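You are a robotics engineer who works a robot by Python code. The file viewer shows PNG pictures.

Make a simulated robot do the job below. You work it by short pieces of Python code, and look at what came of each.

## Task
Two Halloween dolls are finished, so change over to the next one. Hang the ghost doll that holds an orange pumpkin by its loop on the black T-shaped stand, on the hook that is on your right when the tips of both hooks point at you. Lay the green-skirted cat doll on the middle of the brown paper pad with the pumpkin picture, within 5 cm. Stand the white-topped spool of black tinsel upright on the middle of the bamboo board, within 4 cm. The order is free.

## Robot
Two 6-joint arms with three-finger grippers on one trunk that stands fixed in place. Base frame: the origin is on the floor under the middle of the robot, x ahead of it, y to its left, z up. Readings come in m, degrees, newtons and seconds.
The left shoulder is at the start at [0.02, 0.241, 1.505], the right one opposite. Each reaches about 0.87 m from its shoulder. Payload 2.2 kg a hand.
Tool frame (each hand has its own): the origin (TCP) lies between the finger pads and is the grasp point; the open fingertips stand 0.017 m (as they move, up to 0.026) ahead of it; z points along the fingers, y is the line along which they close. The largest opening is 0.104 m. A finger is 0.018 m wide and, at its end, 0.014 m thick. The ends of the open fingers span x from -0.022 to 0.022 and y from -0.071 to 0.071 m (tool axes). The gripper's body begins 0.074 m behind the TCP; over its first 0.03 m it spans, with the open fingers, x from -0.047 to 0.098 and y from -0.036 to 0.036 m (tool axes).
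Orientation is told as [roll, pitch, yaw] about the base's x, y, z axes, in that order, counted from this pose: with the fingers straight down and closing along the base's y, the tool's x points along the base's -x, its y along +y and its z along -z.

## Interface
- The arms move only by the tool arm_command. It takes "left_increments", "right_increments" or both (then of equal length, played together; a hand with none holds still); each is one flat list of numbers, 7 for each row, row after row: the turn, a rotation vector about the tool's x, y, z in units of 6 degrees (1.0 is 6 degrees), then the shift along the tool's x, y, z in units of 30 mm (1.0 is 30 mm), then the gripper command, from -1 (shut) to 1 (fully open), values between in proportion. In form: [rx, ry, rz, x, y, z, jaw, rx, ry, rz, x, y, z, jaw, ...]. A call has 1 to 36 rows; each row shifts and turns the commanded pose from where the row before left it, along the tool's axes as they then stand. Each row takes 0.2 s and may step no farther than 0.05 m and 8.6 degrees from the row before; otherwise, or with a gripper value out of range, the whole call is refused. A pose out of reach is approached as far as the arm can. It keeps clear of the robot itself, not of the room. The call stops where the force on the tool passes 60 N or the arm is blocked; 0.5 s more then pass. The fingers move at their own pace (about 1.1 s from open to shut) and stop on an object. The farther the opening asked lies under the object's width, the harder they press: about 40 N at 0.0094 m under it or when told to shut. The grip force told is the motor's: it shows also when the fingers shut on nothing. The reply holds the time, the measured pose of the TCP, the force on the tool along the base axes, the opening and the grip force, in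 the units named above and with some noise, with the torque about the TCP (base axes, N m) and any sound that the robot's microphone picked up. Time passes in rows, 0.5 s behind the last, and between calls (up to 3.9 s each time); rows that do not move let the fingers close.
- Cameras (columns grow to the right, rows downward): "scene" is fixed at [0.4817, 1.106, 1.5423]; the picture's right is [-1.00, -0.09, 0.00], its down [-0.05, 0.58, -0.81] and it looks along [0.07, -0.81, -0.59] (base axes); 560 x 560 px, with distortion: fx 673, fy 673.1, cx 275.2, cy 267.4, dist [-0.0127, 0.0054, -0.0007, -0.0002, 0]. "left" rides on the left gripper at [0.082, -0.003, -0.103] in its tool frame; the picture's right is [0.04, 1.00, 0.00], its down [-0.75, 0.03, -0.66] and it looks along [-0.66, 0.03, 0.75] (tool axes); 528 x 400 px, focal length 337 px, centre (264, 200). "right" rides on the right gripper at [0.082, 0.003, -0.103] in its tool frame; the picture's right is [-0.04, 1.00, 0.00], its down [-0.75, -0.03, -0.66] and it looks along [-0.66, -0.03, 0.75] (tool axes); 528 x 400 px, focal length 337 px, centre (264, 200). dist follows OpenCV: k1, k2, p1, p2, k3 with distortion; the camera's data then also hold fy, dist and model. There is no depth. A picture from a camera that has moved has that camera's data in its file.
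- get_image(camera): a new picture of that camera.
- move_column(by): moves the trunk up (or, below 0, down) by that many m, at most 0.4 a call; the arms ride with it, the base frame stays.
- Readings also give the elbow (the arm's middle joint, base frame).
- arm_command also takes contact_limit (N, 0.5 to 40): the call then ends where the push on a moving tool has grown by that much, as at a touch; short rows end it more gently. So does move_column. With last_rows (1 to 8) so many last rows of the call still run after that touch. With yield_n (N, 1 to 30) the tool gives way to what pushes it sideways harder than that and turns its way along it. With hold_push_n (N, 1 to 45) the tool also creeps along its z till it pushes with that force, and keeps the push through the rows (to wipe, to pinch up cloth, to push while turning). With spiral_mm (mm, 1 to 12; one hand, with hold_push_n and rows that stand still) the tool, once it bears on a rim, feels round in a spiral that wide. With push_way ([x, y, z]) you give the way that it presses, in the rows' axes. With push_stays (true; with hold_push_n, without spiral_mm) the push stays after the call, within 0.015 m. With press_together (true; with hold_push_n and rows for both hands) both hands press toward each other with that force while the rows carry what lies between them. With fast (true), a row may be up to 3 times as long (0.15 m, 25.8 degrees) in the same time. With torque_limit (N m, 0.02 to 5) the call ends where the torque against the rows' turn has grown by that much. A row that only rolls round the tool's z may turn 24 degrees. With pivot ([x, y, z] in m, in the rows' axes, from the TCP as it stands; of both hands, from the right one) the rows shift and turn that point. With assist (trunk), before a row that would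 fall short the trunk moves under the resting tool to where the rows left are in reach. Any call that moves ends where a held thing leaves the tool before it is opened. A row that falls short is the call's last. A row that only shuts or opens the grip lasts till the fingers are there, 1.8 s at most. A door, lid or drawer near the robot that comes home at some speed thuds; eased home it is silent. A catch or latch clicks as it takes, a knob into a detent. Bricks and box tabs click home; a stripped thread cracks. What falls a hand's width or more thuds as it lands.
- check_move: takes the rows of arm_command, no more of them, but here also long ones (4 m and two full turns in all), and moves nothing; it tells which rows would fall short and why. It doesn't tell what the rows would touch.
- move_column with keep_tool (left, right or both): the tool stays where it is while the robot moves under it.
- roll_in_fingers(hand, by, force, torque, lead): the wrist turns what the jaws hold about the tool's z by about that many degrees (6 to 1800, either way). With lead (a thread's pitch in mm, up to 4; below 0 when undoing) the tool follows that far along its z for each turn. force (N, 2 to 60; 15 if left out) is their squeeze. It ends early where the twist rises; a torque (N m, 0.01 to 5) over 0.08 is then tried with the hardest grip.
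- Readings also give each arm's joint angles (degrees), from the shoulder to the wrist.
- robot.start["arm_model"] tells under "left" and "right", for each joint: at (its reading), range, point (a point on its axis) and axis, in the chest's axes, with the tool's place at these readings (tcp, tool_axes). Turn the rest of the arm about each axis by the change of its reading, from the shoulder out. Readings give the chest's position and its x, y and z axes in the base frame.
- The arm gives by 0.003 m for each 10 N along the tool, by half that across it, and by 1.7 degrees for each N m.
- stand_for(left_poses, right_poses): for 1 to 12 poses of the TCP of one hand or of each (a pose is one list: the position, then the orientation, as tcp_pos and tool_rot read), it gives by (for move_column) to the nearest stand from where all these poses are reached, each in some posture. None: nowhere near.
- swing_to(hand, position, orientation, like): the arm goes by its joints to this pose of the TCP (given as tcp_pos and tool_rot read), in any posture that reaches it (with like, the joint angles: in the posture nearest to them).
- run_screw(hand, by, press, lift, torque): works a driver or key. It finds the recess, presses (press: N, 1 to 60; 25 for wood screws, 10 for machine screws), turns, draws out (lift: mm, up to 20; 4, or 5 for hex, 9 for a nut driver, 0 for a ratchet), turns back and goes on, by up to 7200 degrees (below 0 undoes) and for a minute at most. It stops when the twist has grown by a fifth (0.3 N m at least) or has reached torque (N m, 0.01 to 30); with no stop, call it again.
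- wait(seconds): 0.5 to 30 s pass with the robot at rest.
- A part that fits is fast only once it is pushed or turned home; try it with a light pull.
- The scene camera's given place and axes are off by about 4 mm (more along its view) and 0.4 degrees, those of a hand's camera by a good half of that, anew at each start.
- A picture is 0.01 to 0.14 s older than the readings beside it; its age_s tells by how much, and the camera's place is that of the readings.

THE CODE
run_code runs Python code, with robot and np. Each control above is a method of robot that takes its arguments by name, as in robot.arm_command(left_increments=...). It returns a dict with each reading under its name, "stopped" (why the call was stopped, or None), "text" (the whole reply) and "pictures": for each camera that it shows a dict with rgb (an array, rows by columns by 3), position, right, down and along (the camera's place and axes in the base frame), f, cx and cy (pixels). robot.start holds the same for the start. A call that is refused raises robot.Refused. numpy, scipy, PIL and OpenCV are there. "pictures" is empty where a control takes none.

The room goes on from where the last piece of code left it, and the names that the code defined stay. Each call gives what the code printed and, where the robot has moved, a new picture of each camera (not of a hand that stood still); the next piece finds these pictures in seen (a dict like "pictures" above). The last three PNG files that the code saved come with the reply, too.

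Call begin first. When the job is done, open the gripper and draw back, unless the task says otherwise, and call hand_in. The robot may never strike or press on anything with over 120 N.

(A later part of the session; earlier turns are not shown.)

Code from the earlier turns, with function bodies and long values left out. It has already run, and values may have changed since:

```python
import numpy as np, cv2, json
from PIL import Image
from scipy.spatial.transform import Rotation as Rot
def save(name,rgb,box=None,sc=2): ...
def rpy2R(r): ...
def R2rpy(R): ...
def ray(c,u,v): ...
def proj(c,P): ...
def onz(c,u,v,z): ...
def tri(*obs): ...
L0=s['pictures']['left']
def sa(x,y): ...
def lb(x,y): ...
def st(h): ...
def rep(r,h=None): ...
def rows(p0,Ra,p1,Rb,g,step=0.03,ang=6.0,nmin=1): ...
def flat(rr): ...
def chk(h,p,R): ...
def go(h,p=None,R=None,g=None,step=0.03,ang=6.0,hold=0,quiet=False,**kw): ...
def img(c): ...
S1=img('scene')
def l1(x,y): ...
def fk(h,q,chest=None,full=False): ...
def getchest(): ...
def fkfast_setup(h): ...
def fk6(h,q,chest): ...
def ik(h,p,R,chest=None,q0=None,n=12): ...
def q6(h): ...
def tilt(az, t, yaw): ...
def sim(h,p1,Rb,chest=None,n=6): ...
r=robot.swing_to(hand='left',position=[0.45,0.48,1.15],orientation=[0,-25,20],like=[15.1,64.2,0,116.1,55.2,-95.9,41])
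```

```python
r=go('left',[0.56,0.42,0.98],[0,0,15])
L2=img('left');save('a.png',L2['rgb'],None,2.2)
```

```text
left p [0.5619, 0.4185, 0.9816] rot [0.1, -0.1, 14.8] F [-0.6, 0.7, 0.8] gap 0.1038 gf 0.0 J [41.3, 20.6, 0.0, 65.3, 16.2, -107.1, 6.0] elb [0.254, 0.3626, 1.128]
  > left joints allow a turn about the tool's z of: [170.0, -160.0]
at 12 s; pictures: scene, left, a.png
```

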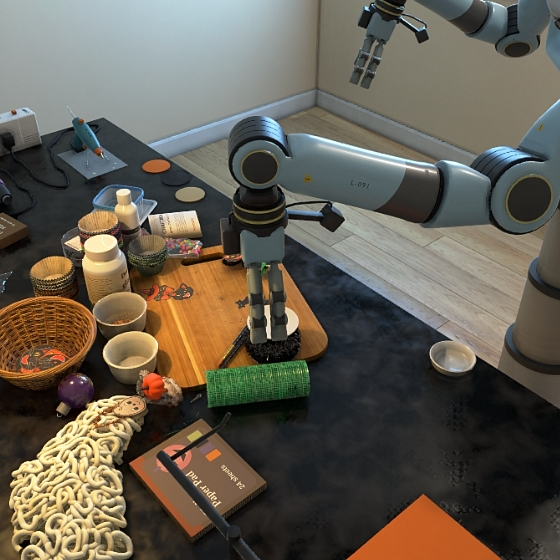

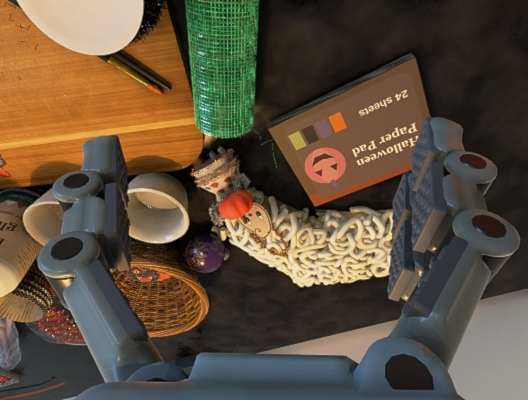

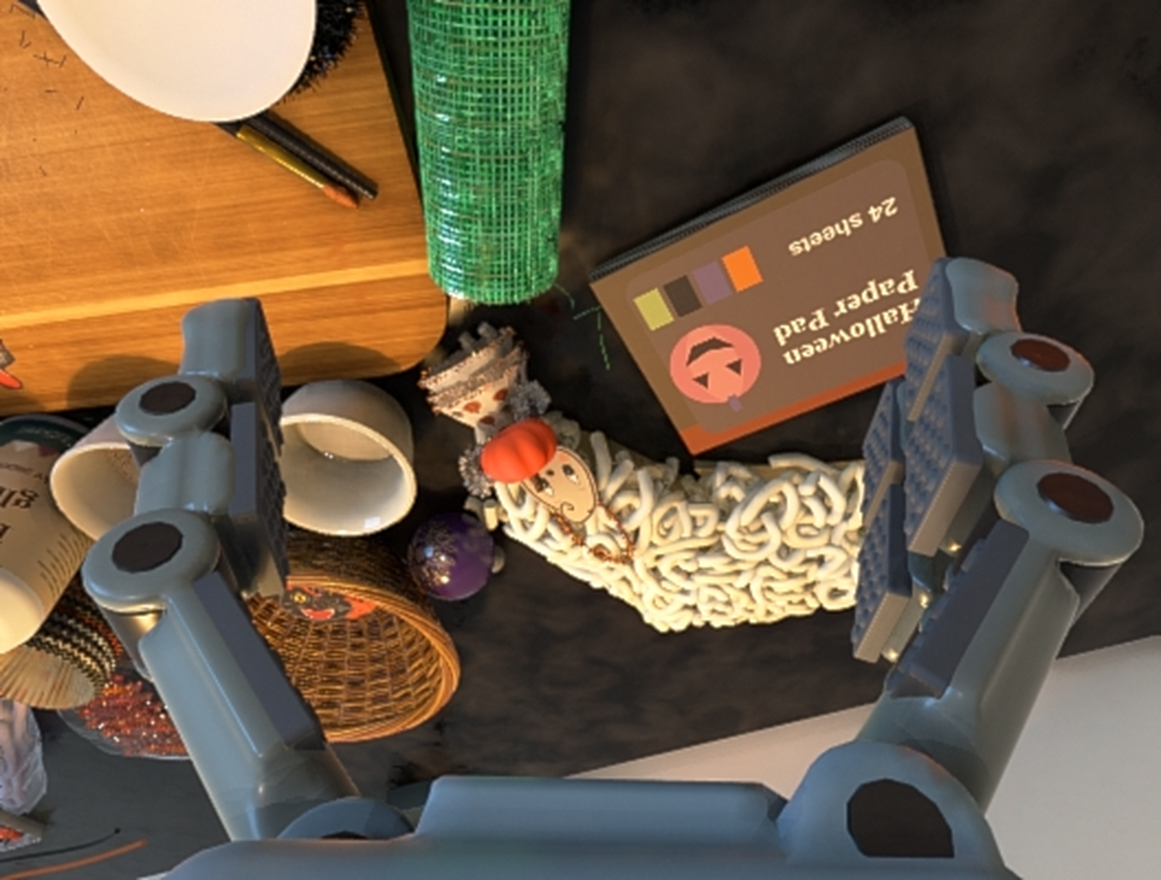

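```python
r=robot.move_column(by=-0.06);rep(r,'left')
chk('left',[0.62,0.42,0.92],[0,-10,25])
r=go('left',[0.61,0.42,0.92],[0,-10,25])
r=robot.move_column(by=-0.10,keep_tool='left');rep(r);print(r['chest position'])
chk('left',[0.66,0.43,0.89],[0,-10,25])
```

```text
left p [0.56, 0.4203, 0.9209] rot [0.1, -0.3, 14.9] F [-0.9, 0.4, -0.1] gap 0.1038 gf 0.0 J [40.8, 21.1, 0.0, 66.6, 16.9, -107.0, 6.3] elb [0.2536, 0.3644, 1.0646]
every row is in reach
left p [0.6091, 0.4204, 0.9175] rot [-0.3, -9.5, 24.9] F [-0.4, 0.1, -0.3] gap 0.1038 gf 0.0 J [43.6, 18.5, 0.0, 61.4, 11.8, -95.5, 15.5] elb [0.2657, 0.3502, 1.075]
  > left joints allow a turn about the tool's z of: [180.0, -150.0]
left p [0.6093, 0.4202, 0.9179] rot [-0.3, -9.7, 25.1] F [-0.3, 0.4, 0.9] gap 0.1038 gf 0.1 J [49.7, 20.6, 0.0, 72.4, 13.4, -110.2, 16.7] elb [0.2877, 0.36, 0.9963]
right p [0.4187, -0.3599, 0.8603] rot [0.0, -19.9, 0.1] F [0.0, -0.5, -0.4] gap 0.1042 gf 0.0 J [4.9, 39.7, 0.0, 125.0, 37.9, -99.2, 21.8] elb [0.0754, -0.4587, 0.9352]
[0.0158, -0.0007, 1.1976]
every row is in reach
at 17 s; pictures: scene, right, left
```

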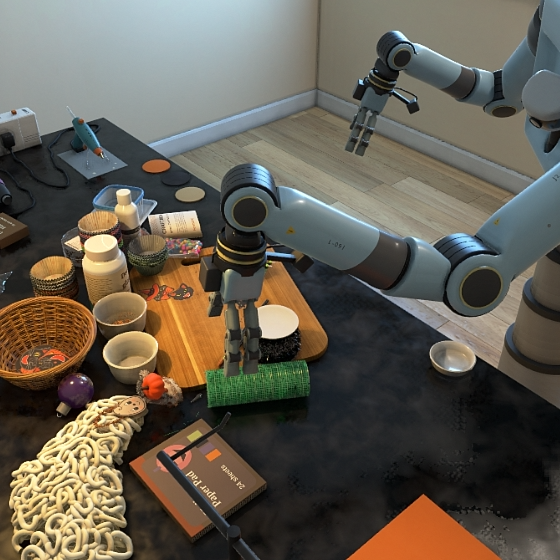

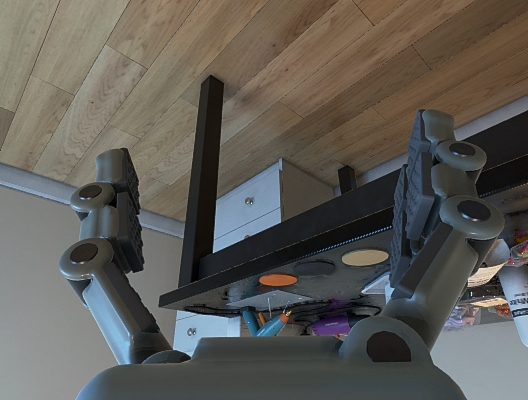

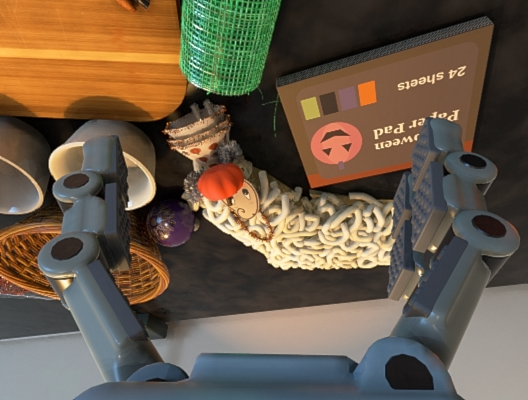

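```python
L3=img('left');save('a.png',L3['rgb'],(140,80,320,260),5)
r=go('left',[0.675,0.44,0.89],[0,-8,30],step=0.02)
L4=img('left');save('b.png',L4['rgb'],(130,20,390,280),4)
```

```text
left p [0.6752, 0.4386, 0.8881] rot [-0.1, -8.0, 30.1] F [0.4, 0.0, -0.2] gap 0.1038 gf 0.1 J [66.8, 17.2, 0.0, 35.2, 5.6, -91.9, 15.6] elb [0.3419, 0.3402, 1.0751]
  > left joints allow a turn about the tool's z of: [180.0, -150.0]
at 18 s; pictures: scene, left, a.png, b.png
```

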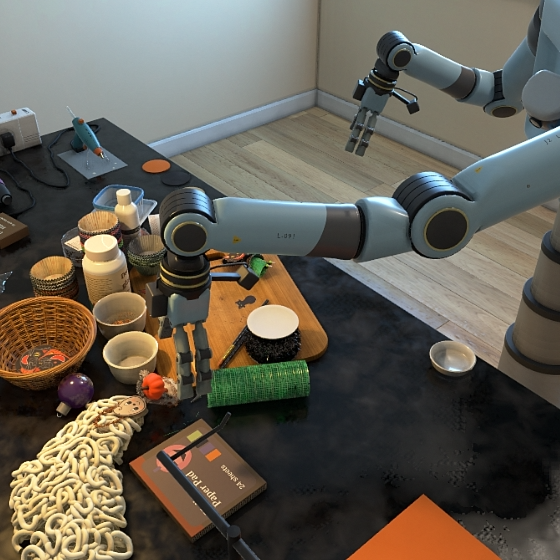

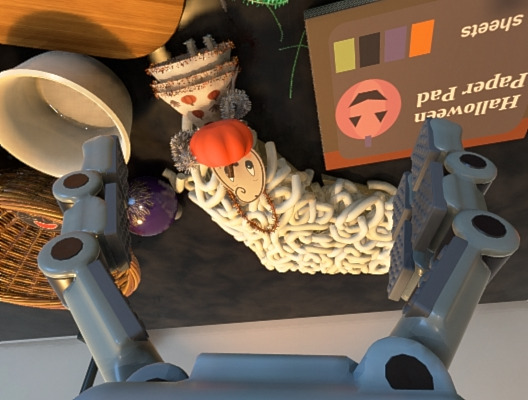

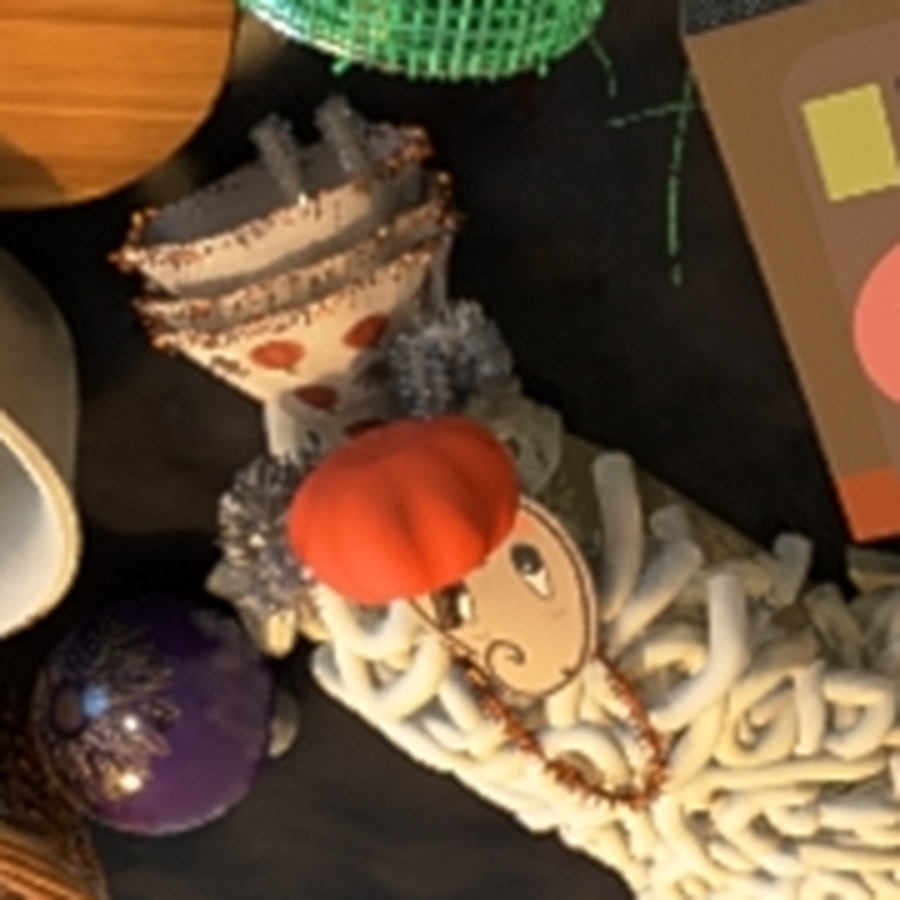

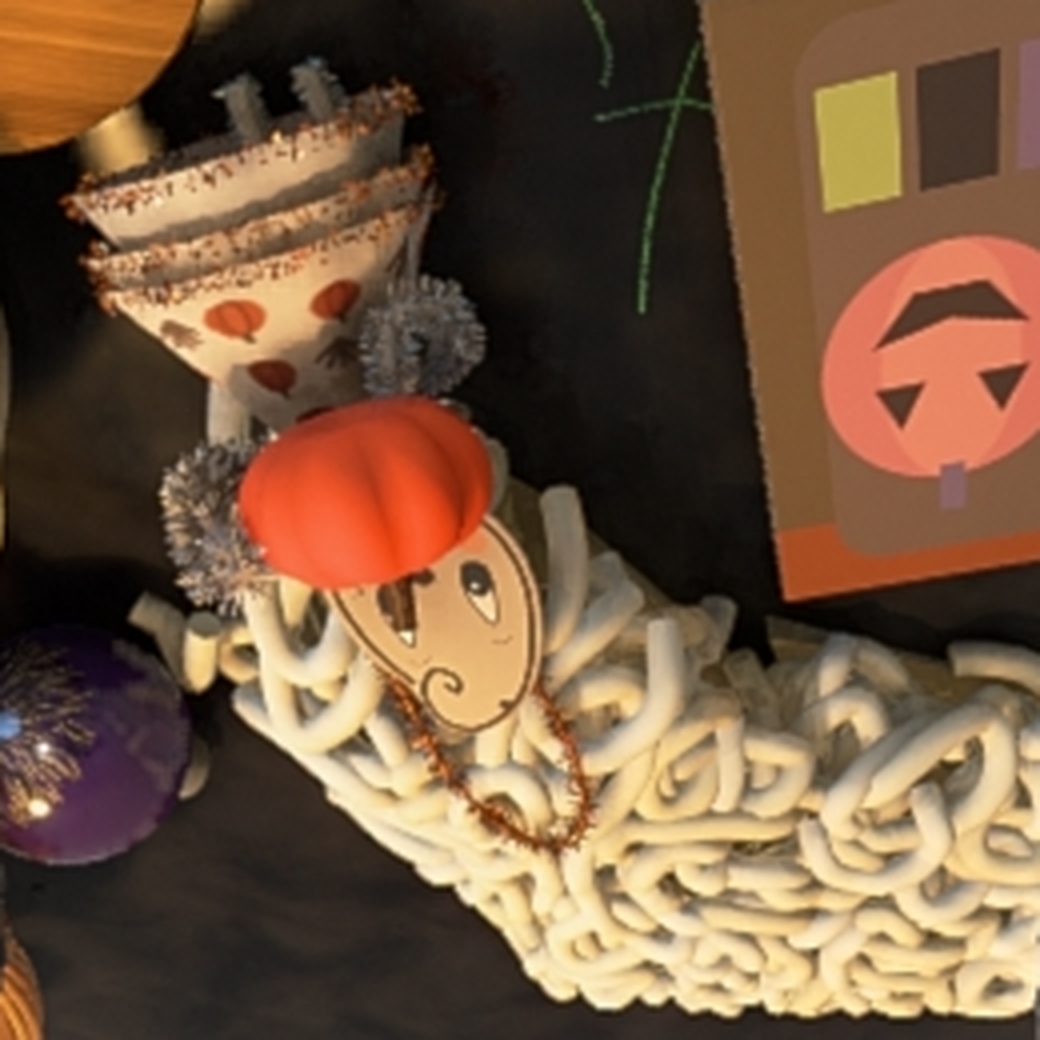

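```python
save('a.png',S1['rgb'],(80,355,200,445),9)
def l3(x,y): return (L3,140+x/5-0.5+0.1,80+y/5-0.5+0.1)
def l4(x,y): return (L4,130+x/4-0.5+0.125,20+y/4-0.5+0.125)
F=dict(looptip=((635,800),(555,845)),loopL=((462,668),(395,685)),loopR=((600,655),(540,690)),eyeR=((527,558),(476,578)),curl=((505,655),(443,688)),headtop=((545,693),(478,732)),
 pumpkin=((405,508),(366,492)),skL=((122,258),(72,207)),skR=((420,140),(405,97)),footL=((272,125),(238,88)),footR=((335,105),(312,70)),pk1=((277,354),(235,319)),pk2=((367,331),(336,299)),armR=((450,355),(422,340)),armL=((262,540),(212,520)),padc=((858,541),(785,600)),yel=((833,201),(826,212)))
for k,(a,b) in F.items(): print(k,*tri(l3(*a),l4(*b)))
```

```text
looptip [0.787  0.513  0.8134] [0.0001, 0.0001]
loopL [0.7606 0.4621 0.8142] [0.0007, 0.0007]
loopR [0.7549 0.4887 0.806 ] [0.0001, 0.0001]
eyeR [0.7406 0.4662 0.801 ] [0.0, 0.0]
curl [0.767  0.474  0.8032] [0.0004, 0.0004]
headtop [0.7738 0.4859 0.804 ] [0.0003, 0.0003]
pumpkin [0.7203 0.4358 0.818 ] [0.0001, 0.0001]
skL [0.7215 0.3823 0.7837] [0.0, 0.0]
skR [0.6828 0.4191 0.775 ] [0.0002, 0.0002]
footL [0.7026 0.3982 0.7597] [0.0004, 0.0004]
footR [0.6936 0.4067 0.76  ] [0.0001, 0.0001]
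pk1 [0.7168 0.4096 0.7977] [0.0002, 0.0002]
pk2 [0.706  0.4213 0.7967] [0.0001, 0.0001]
armR [0.707  0.4363 0.7939] [0.0001, 0.0001]
armL [0.7356 0.4171 0.821 ] [0.0003, 0.0003]
padc [0.7357 0.5384 0.7706] [0.0002, 0.0002]
yel [0.6638 0.4861 0.7722] [0.0001, 0.0001]
at 18 s; pictures: a.png
```

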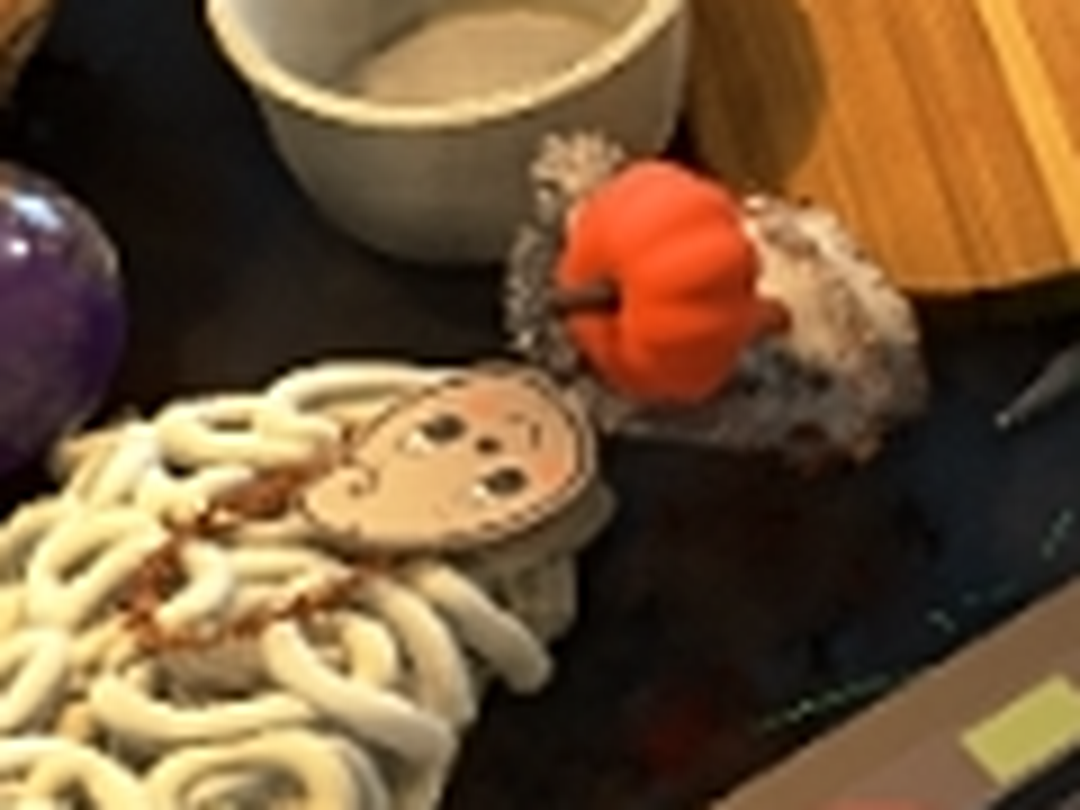

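```python
chk('left',[0.68,0.39,0.91],[0,-8,70])
r=go('left',[0.67,0.44,0.91],[0,-8,30],step=0.02,quiet=True)
r=go('left',[0.68,0.40,0.91],[0,-8,70],step=0.02)
L5=img('left');save('a.png',L5['rgb'],(130,20,390,280),4)
chk('left',[0.665,0.47,0.90],[0,-8,-15])
```

```text
every row is in reach
left p [0.6813, 0.4003, 0.911] rot [0.2, -7.9, 69.8] F [-0.7, 0.1, 0.3] gap 0.1038 gf 0.1 J [71.6, 12.0, 0.0, 31.0, -2.4, -95.5, 58.5] elb [0.3586, 0.3132, 1.0997]
  > left joints allow a turn about the tool's z of: [230.0, -110.0]
every row is in reach
at 21 s; pictures: scene, left, a.png
```

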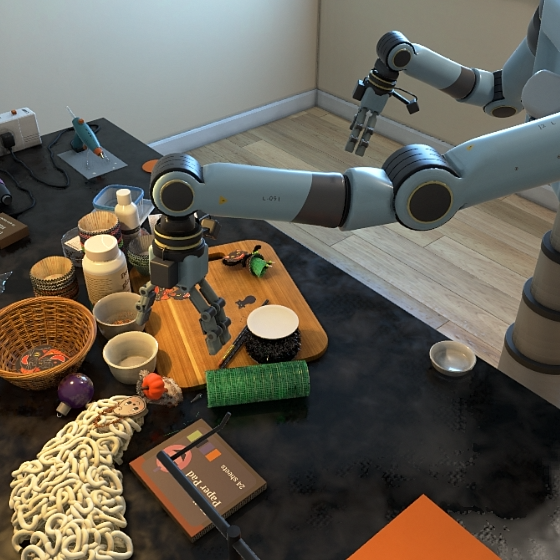

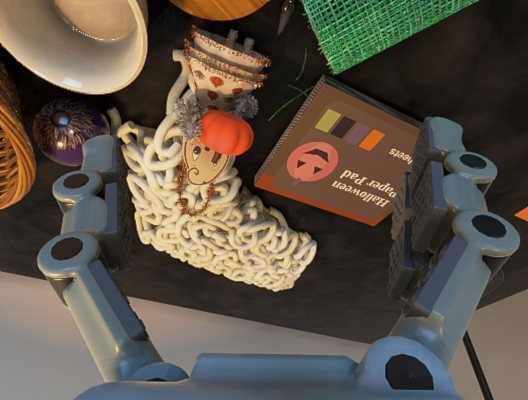

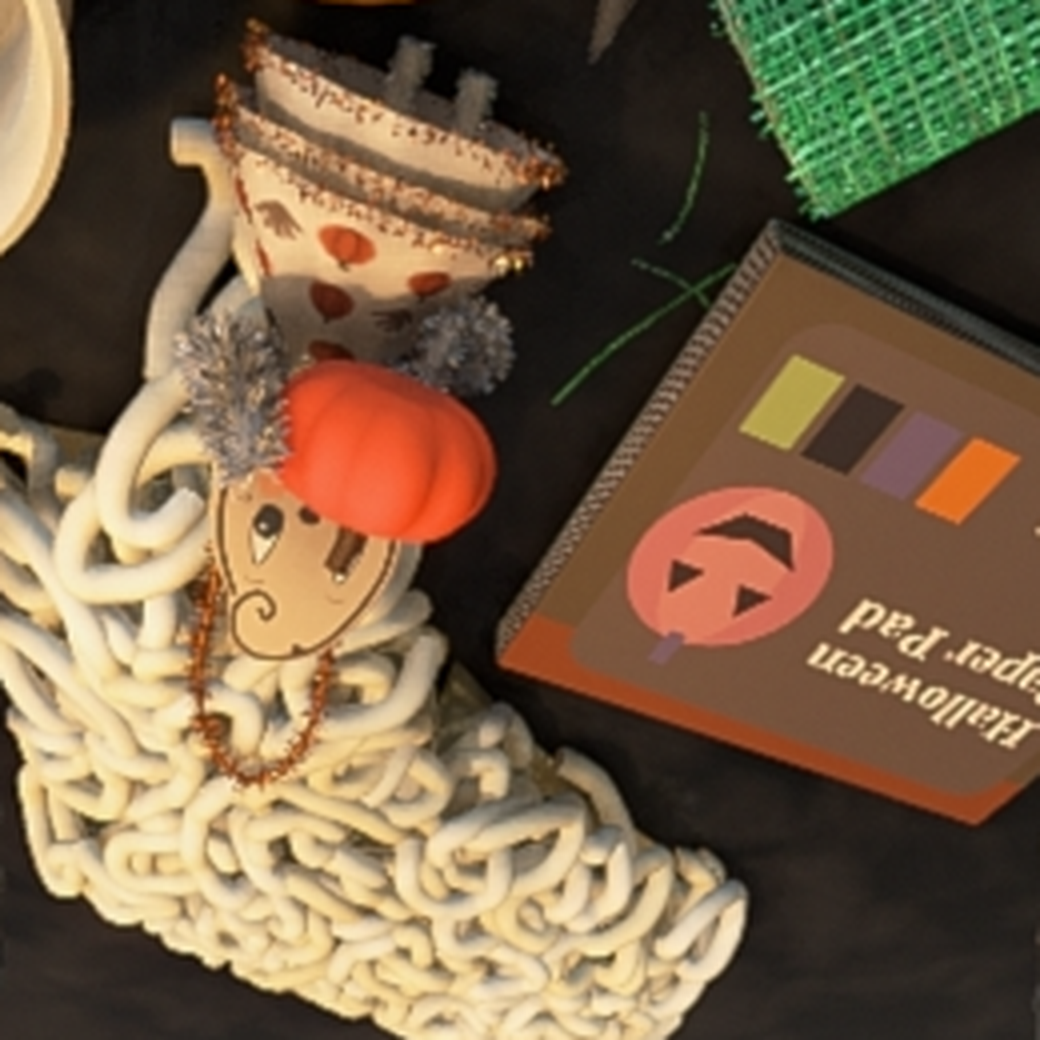

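```python
r=go('left',[0.665,0.49,0.90],[0,-8,-15],step=0.02)
L6=img('left');save('a.png',L6['rgb'],(130,20,390,280),4)
r=go('left',[0.60,0.42,0.91],[0,-8,-10],step=0.02,quiet=True)
r=robot.move_column(by=0.10);rep(r,'left')
sim('left',[0.54,0.28,0.97],[0,-3,-25]);chk('left',[0.54,0.28,0.97],[0,-3,-25])
```

```text
left p [0.6653, 0.4902, 0.8988] rot [0.2, -8.1, -15.1] F [-0.7, -0.3, -0.1] gap 0.1038 gf 0.1 J [72.0, 23.4, 0.0, 25.6, 13.1, -89.0, -36.0] elb [0.3424, 0.3756, 1.1099]
  > left joints allow a turn about the tool's z of: [130.0, -200.0]
left p [0.599, 0.4205, 1.0096] rot [-0.1, -8.3, -10.0] F [-0.7, 0.3, -0.3] gap 0.1038 gf 0.2 J [48.4, 22.4, 0.0, 69.1, 19.9, -109.6, -17.6] elb [0.2804, 0.375, 1.1018]
    [  45.9   20.4   73.2   19.1 -111.6  -18. ] [0.273 0.361 1.087] 0.0
    [  43.8   18.2   77.    17.7 -113.7  -18.6] [0.268 0.348 1.075] 0.0
    [  41.5   15.8   80.5   16.3 -115.   -19.5] [0.262 0.334 1.062] 2.4
    [  38.9   13.4   84.    15.  -115.   -20.5] [0.253 0.321 1.049] 8.7
    [  36.4   10.7   87.2   12.9 -115.   -21.9] [0.245 0.305 1.036] 14.3
    [  34.1    7.5   89.9    9.9 -115.   -23.8] [0.236 0.286 1.025] 19.1
left hand would fall short: row 2, 3, 4 (row 2: joint 5 at its end (1 is at the shoulder); short by 0.01 m and 1.0 degrees; the last pose is in reach with the trunk moved by 0.05 m; with assist the robot looks for a place from which the rows are in reach)
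at 27 s; pictures: scene, right, left, a.png
```

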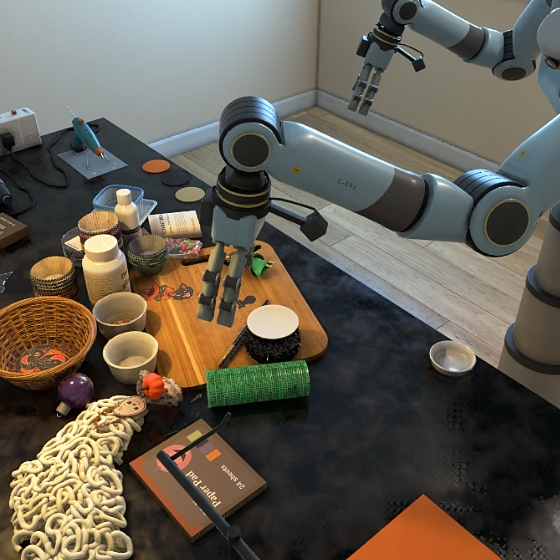

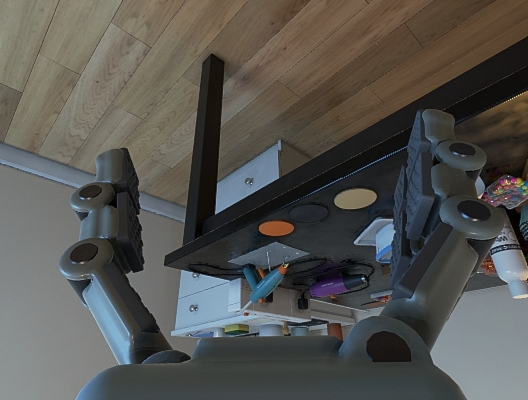

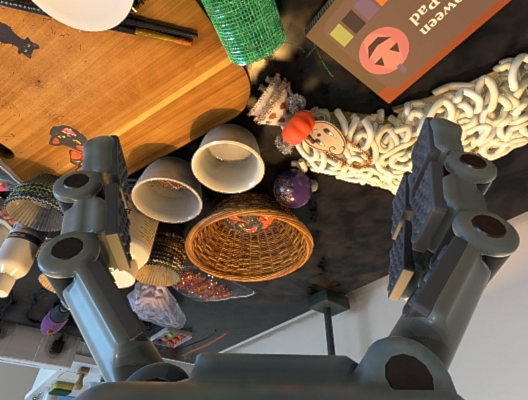

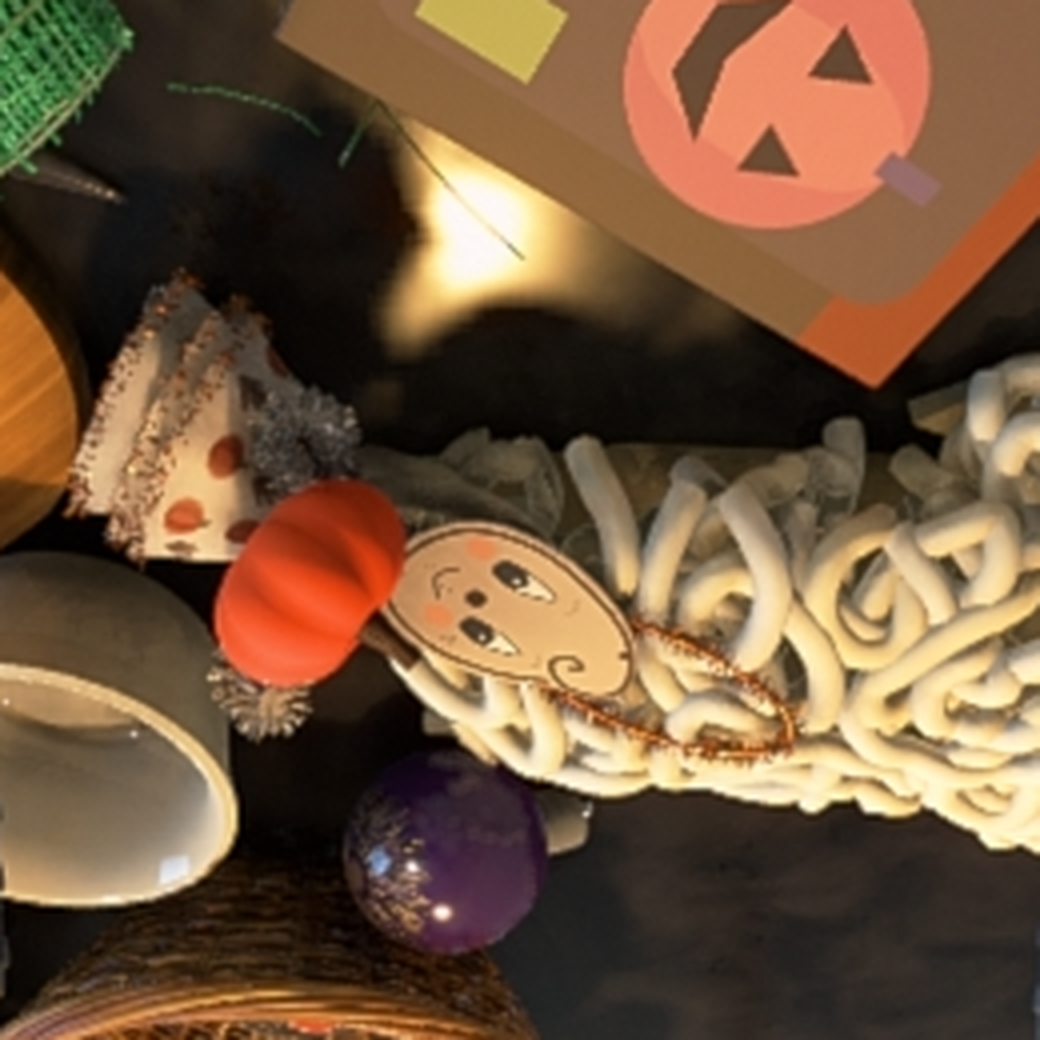

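```python
L7=img('left')
r=robot.move_column(by=0.10,keep_tool='left');rep(r,'left')
chk('left',[0.54,0.28,0.98],[0,3,-35])
r=go('left',[0.54,0.28,0.98],[0,3,-35])
L8=img('left');save('a.png',L8['rgb'],None,2.2)
chk('left',[0.52,0.17,0.95],[0,3,-10])
```

```text
left p [0.6, 0.4193, 1.0103] rot [-0.1, -8.3, -10.0] F [0.4, 0.8, 0.1] gap 0.1038 gf 0.1 J [42.6, 20.4, 0.0, 59.7, 18.3, -95.5, -19.9] elb [0.2612, 0.3613, 1.1789]
every row is in reach
left p [0.5391, 0.2814, 0.9793] rot [0.0, 3.3, -34.9] F [0.4, -0.5, -0.2] gap 0.1038 gf 0.1 J [34.2, 4.1, 0.0, 73.3, 1.6, -109.9, -36.9] elb [0.235, 0.2651, 1.1268]
  > left joints allow a turn about the tool's z of: [130.0, -210.0]
every row is in reach
at 31 s; pictures: scene, right, left, a.png
```

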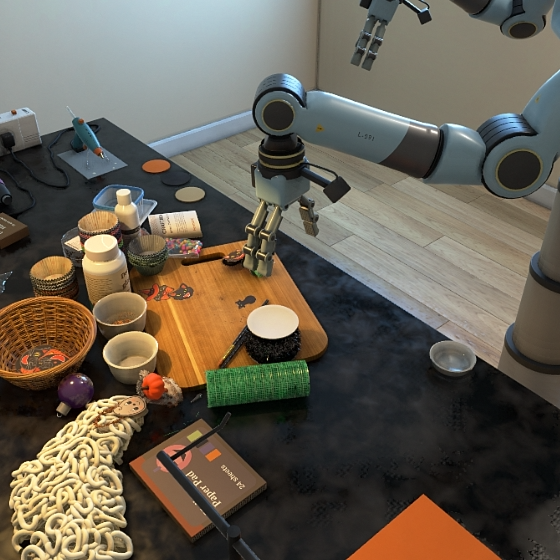

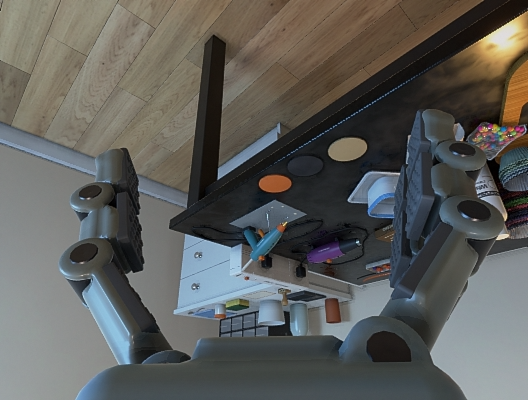

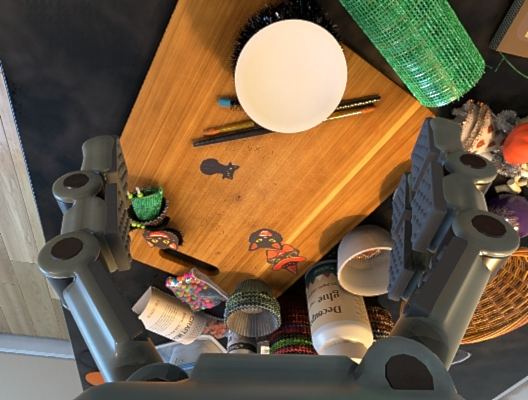

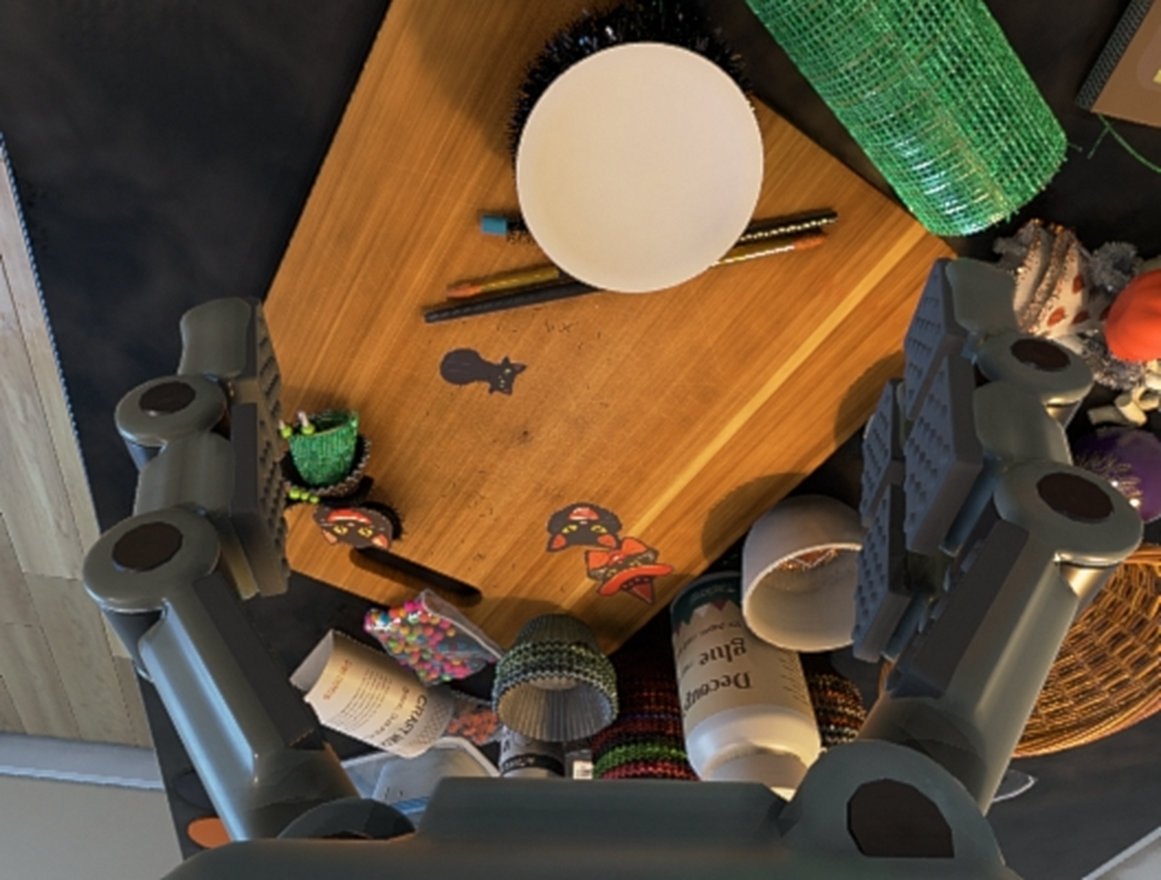

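```python
r=go('left',[0.56,0.14,0.92],[-8,0,-25])
L9=img('left');save('a.png',L9['rgb'],None,2.2)
chk('left',[0.55,0.10,0.90],[-12,0,10])
```

```text
left p [0.5601, 0.1387, 0.9214] rot [-8.2, 0.3, -24.9] F [0.1, 0.0, 0.2] gap 0.1038 gf 0.1 J [38.7, -7.9, 0.0, 53.9, 1.3, -95.6, -19.7] elb [0.2533, 0.1921, 1.1471]
  > left joints allow a turn about the tool's z of: [150.0, -190.0]
every row is in reach
at 33 s; pictures: scene, left, a.png
```

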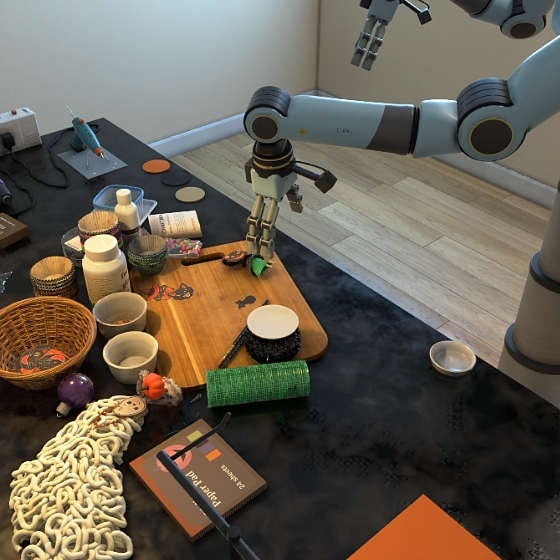

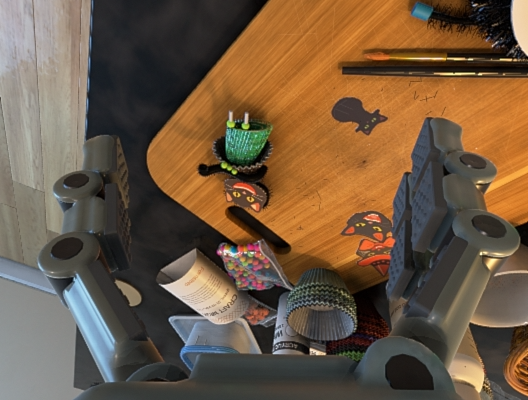

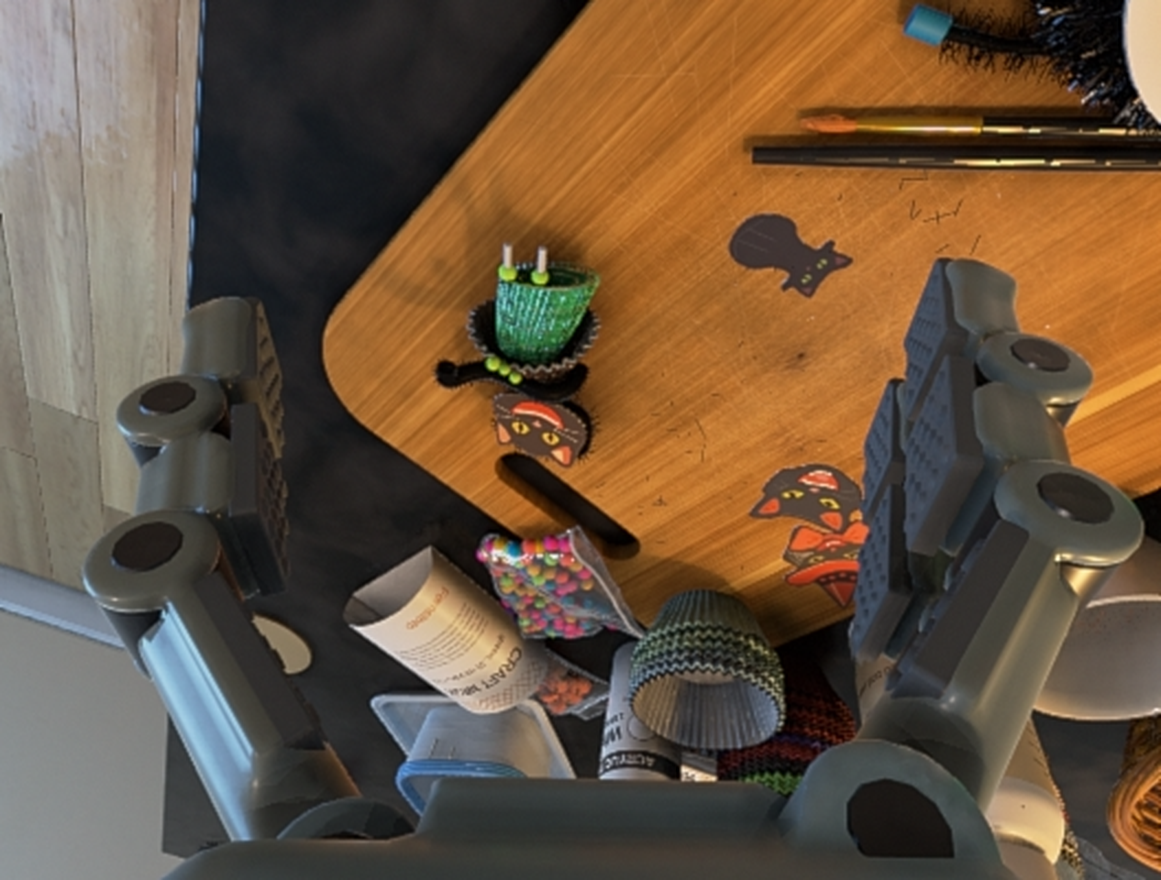

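```python
r=go('left',[0.575,0.085,0.87],[-12,0,-25],step=0.02)
L10=img('left');save('a.png',L10['rgb'],(150,40,400,290),4)
chk('left',[0.56,0.11,0.90],[-10,0,40])
r=go('left',[0.56,0.12,0.90],[0,0,40],step=0.02)
L11=img('left');save('b.png',L11['rgb'],None,2.2)
chk('left',[0.53,0.19,0.90],[0,0,70])
```

```text
left p [0.5745, 0.0874, 0.8716] rot [-11.8, 0.0, -25.1] F [0.2, 0.0, 0.4] gap 0.1038 gf 0.0 J [56.7, -9.9, 0.0, 9.6, 6.2, -69.8, -19.0] elb [0.3198, 0.1811, 1.2351]
  > left hand out of reach, approached as far as the arm can: row 4 (row 4: the arm is stretched; short by 0.003 m and 0.0 degrees)
  > left joints allow a turn about the tool's z of: [150.0, -190.0]
every row is in reach
left p [0.5597, 0.1207, 0.8994] rot [-0.2, -0.3, 39.9] F [0.2, 0.1, 0.4] gap 0.1038 gf 0.1 J [36.5, -12.6, 0.0, 53.3, -10.3, -89.6, 47.5] elb [0.2444, 0.1661, 1.1403]
  > left joints allow a turn about the tool's z of: [220.0, -120.0]
every row is in reach
at 37 s; pictures: scene, left, a.png, b.png
```

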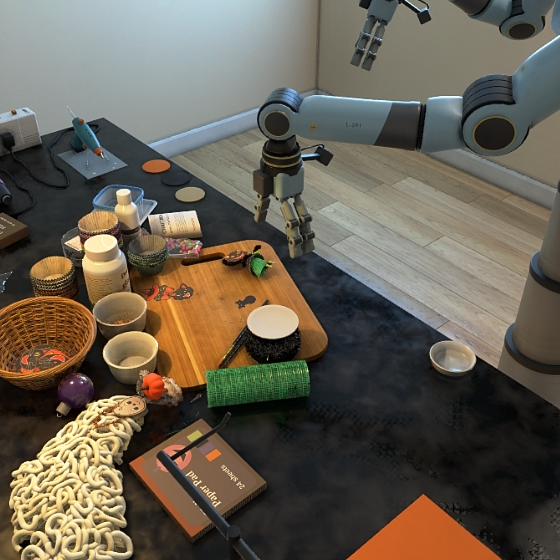

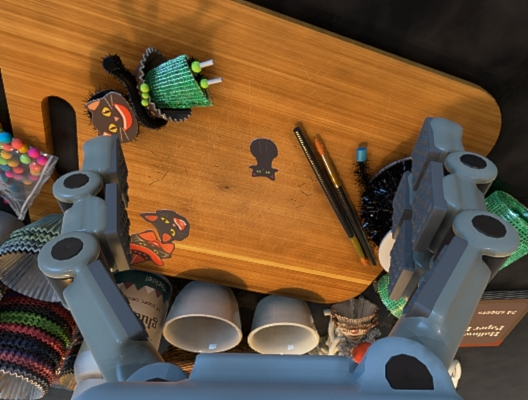

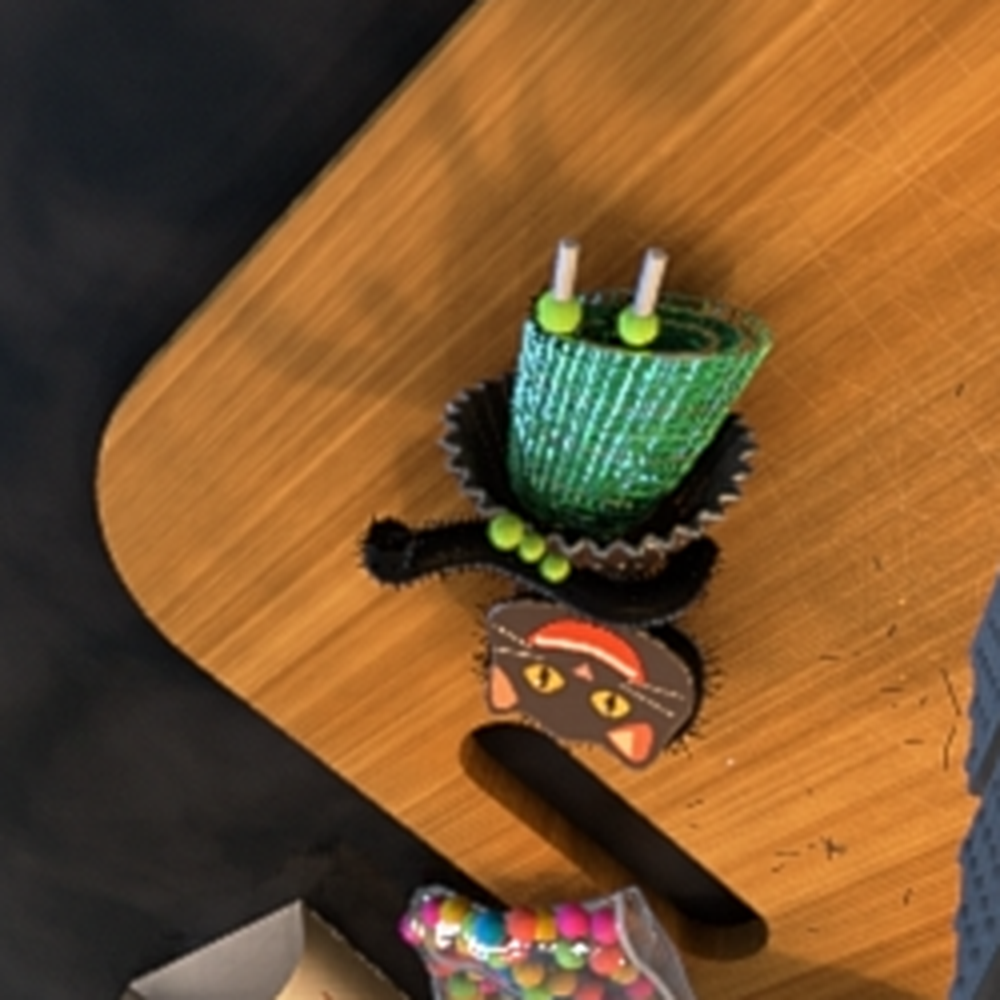

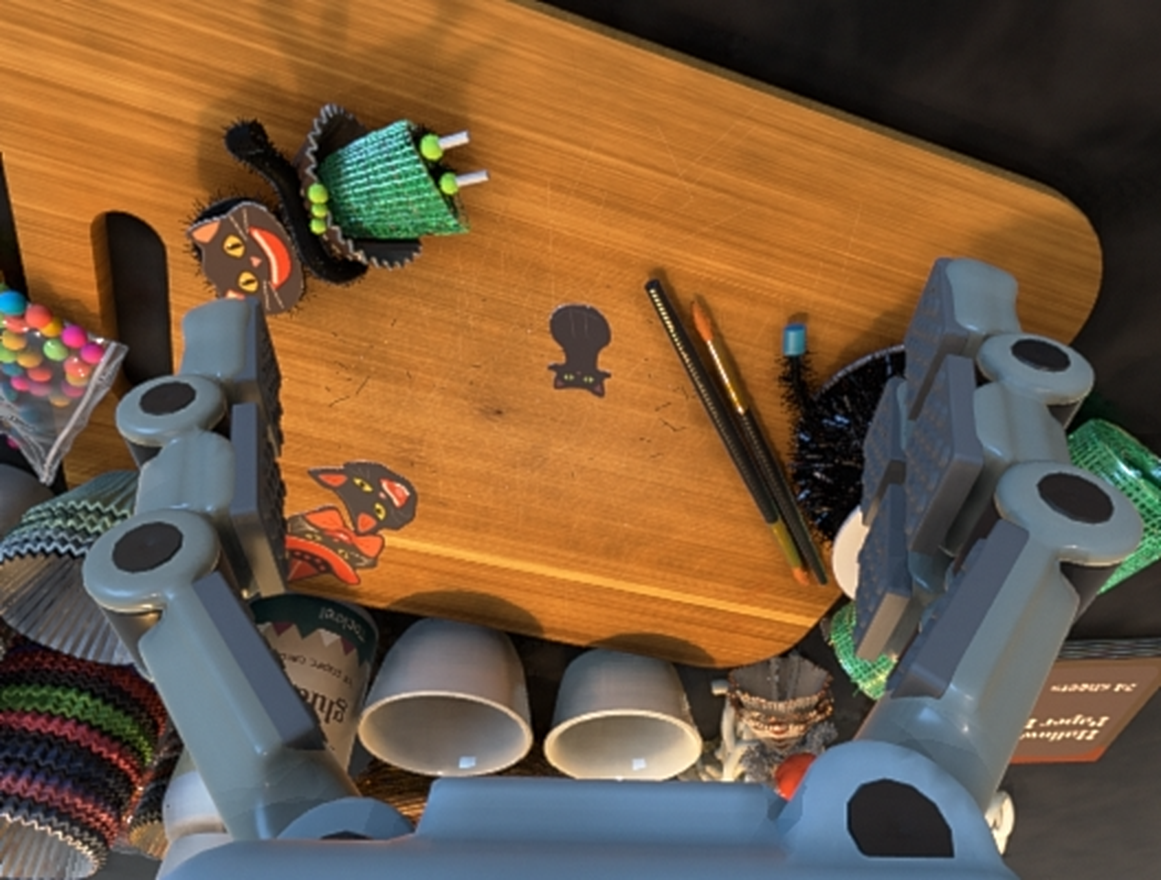

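```python
r=go('left',[0.535,0.19,0.90],[0,0,80],step=0.02)
L12=img('left');save('a.png',L12['rgb'],None,2.2)
```

```text
left p [0.5352, 0.19, 0.9009] rot [0.0, 0.0, 80.2] F [0.5, 0.5, -0.1] gap 0.1038 gf 0.0 J [29.8, -5.8, 0.0, 66.1, -5.1, -95.5, 82.5] elb [0.2173, 0.204, 1.1146]
  > left joints allow a turn about the tool's z of: [250.0, -90.0]
at 39 s; pictures: scene, left, a.png
```

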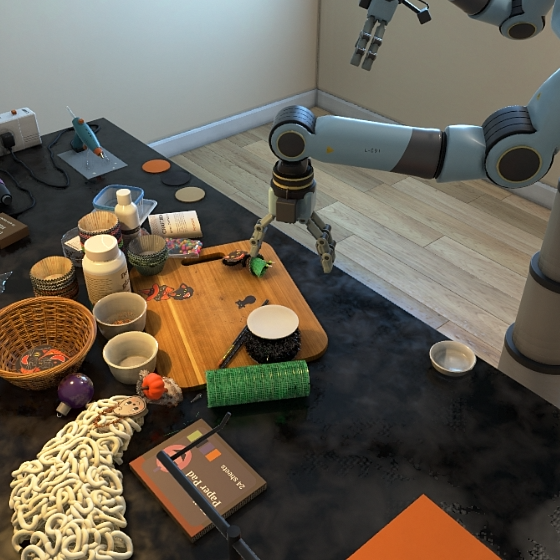

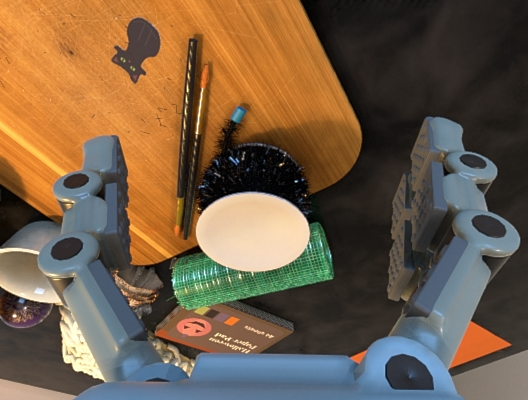

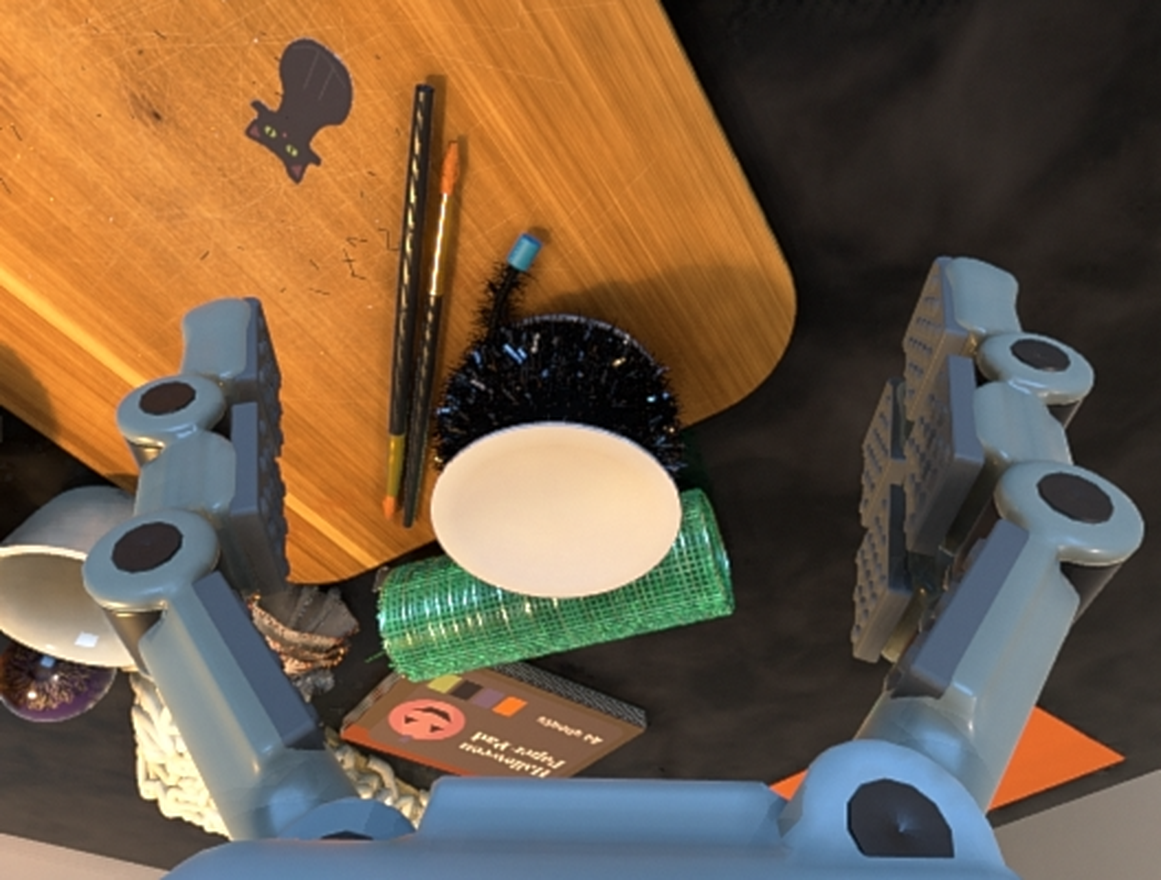

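```python
def projN(c,P):
    d=P-np.array(c['position']);z=d@np.array(c['along']);x=d@np.array(c['right'])/z;y=d@np.array(c['down'])/z
    if c.get('dist') is not None:
        k1,k2,p1,p2,k3=c['dist']; r2=x*x+y*y; g=1+k1*r2+k2*r2*r2
        x,y=x*g+2*p1*x*y+p2*(r2+2*x*x), y*g+p1*(r2+2*y*y)+2*p2*x*y
    u=c['cx']+c['f']*x;v=c['cy']+c.get('fy',c['f'])*y
    u=np.where(z>0,u,-1e3)
    return np.stack([u,v],-1)
def ortho(c,z,x0,x1,y0,y1,res):
    # picture: up = +x, left = +y
    X,Y=np.meshgrid(np.arange(x1,x0,-res),np.arange(y1,y0,-res),indexing='ij')
    uv=projN(c,np.stack([X,Y,np.full_like(X,z)],-1)).astype(np.float32)
    return cv2.remap(np.asarray(c['rgb']).astype(np.uint8),uv[...,0],uv[...,1],cv2.INTER_CUBIC),uv
fm=np.full((400,528),255,np.uint8)
cv2.fillPoly(fm,[np.array([(75,128),(128,128),(138,270),(170,345),(355,345),(382,290),(388,165),(420,110),(470,110),(528,220),(470,400),(70,400),(30,250)])],0)
fm[345:]=0;fm[:4]=0;fm[:,:4]=0;fm[:,-4:]=0
cams=dict(S=S1,L0=L0,L2=L2,L3=L3,L4=L4,L5=L5,L6=L6,L7=L7,L8=L8,L9=L9,L10=L10,L11=L11,L12=L12)
ims=[ortho(cams[k],0.772,0.40,0.85,-0.08,0.68,0.001)[0] for k in ('S','L0','L8','L12')]
Image.fromarray(np.vstack([np.hstack(ims[:2]),np.hstack(ims[2:])])).save('a.png')
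```

```text
at 39 s; pictures: a.png
```

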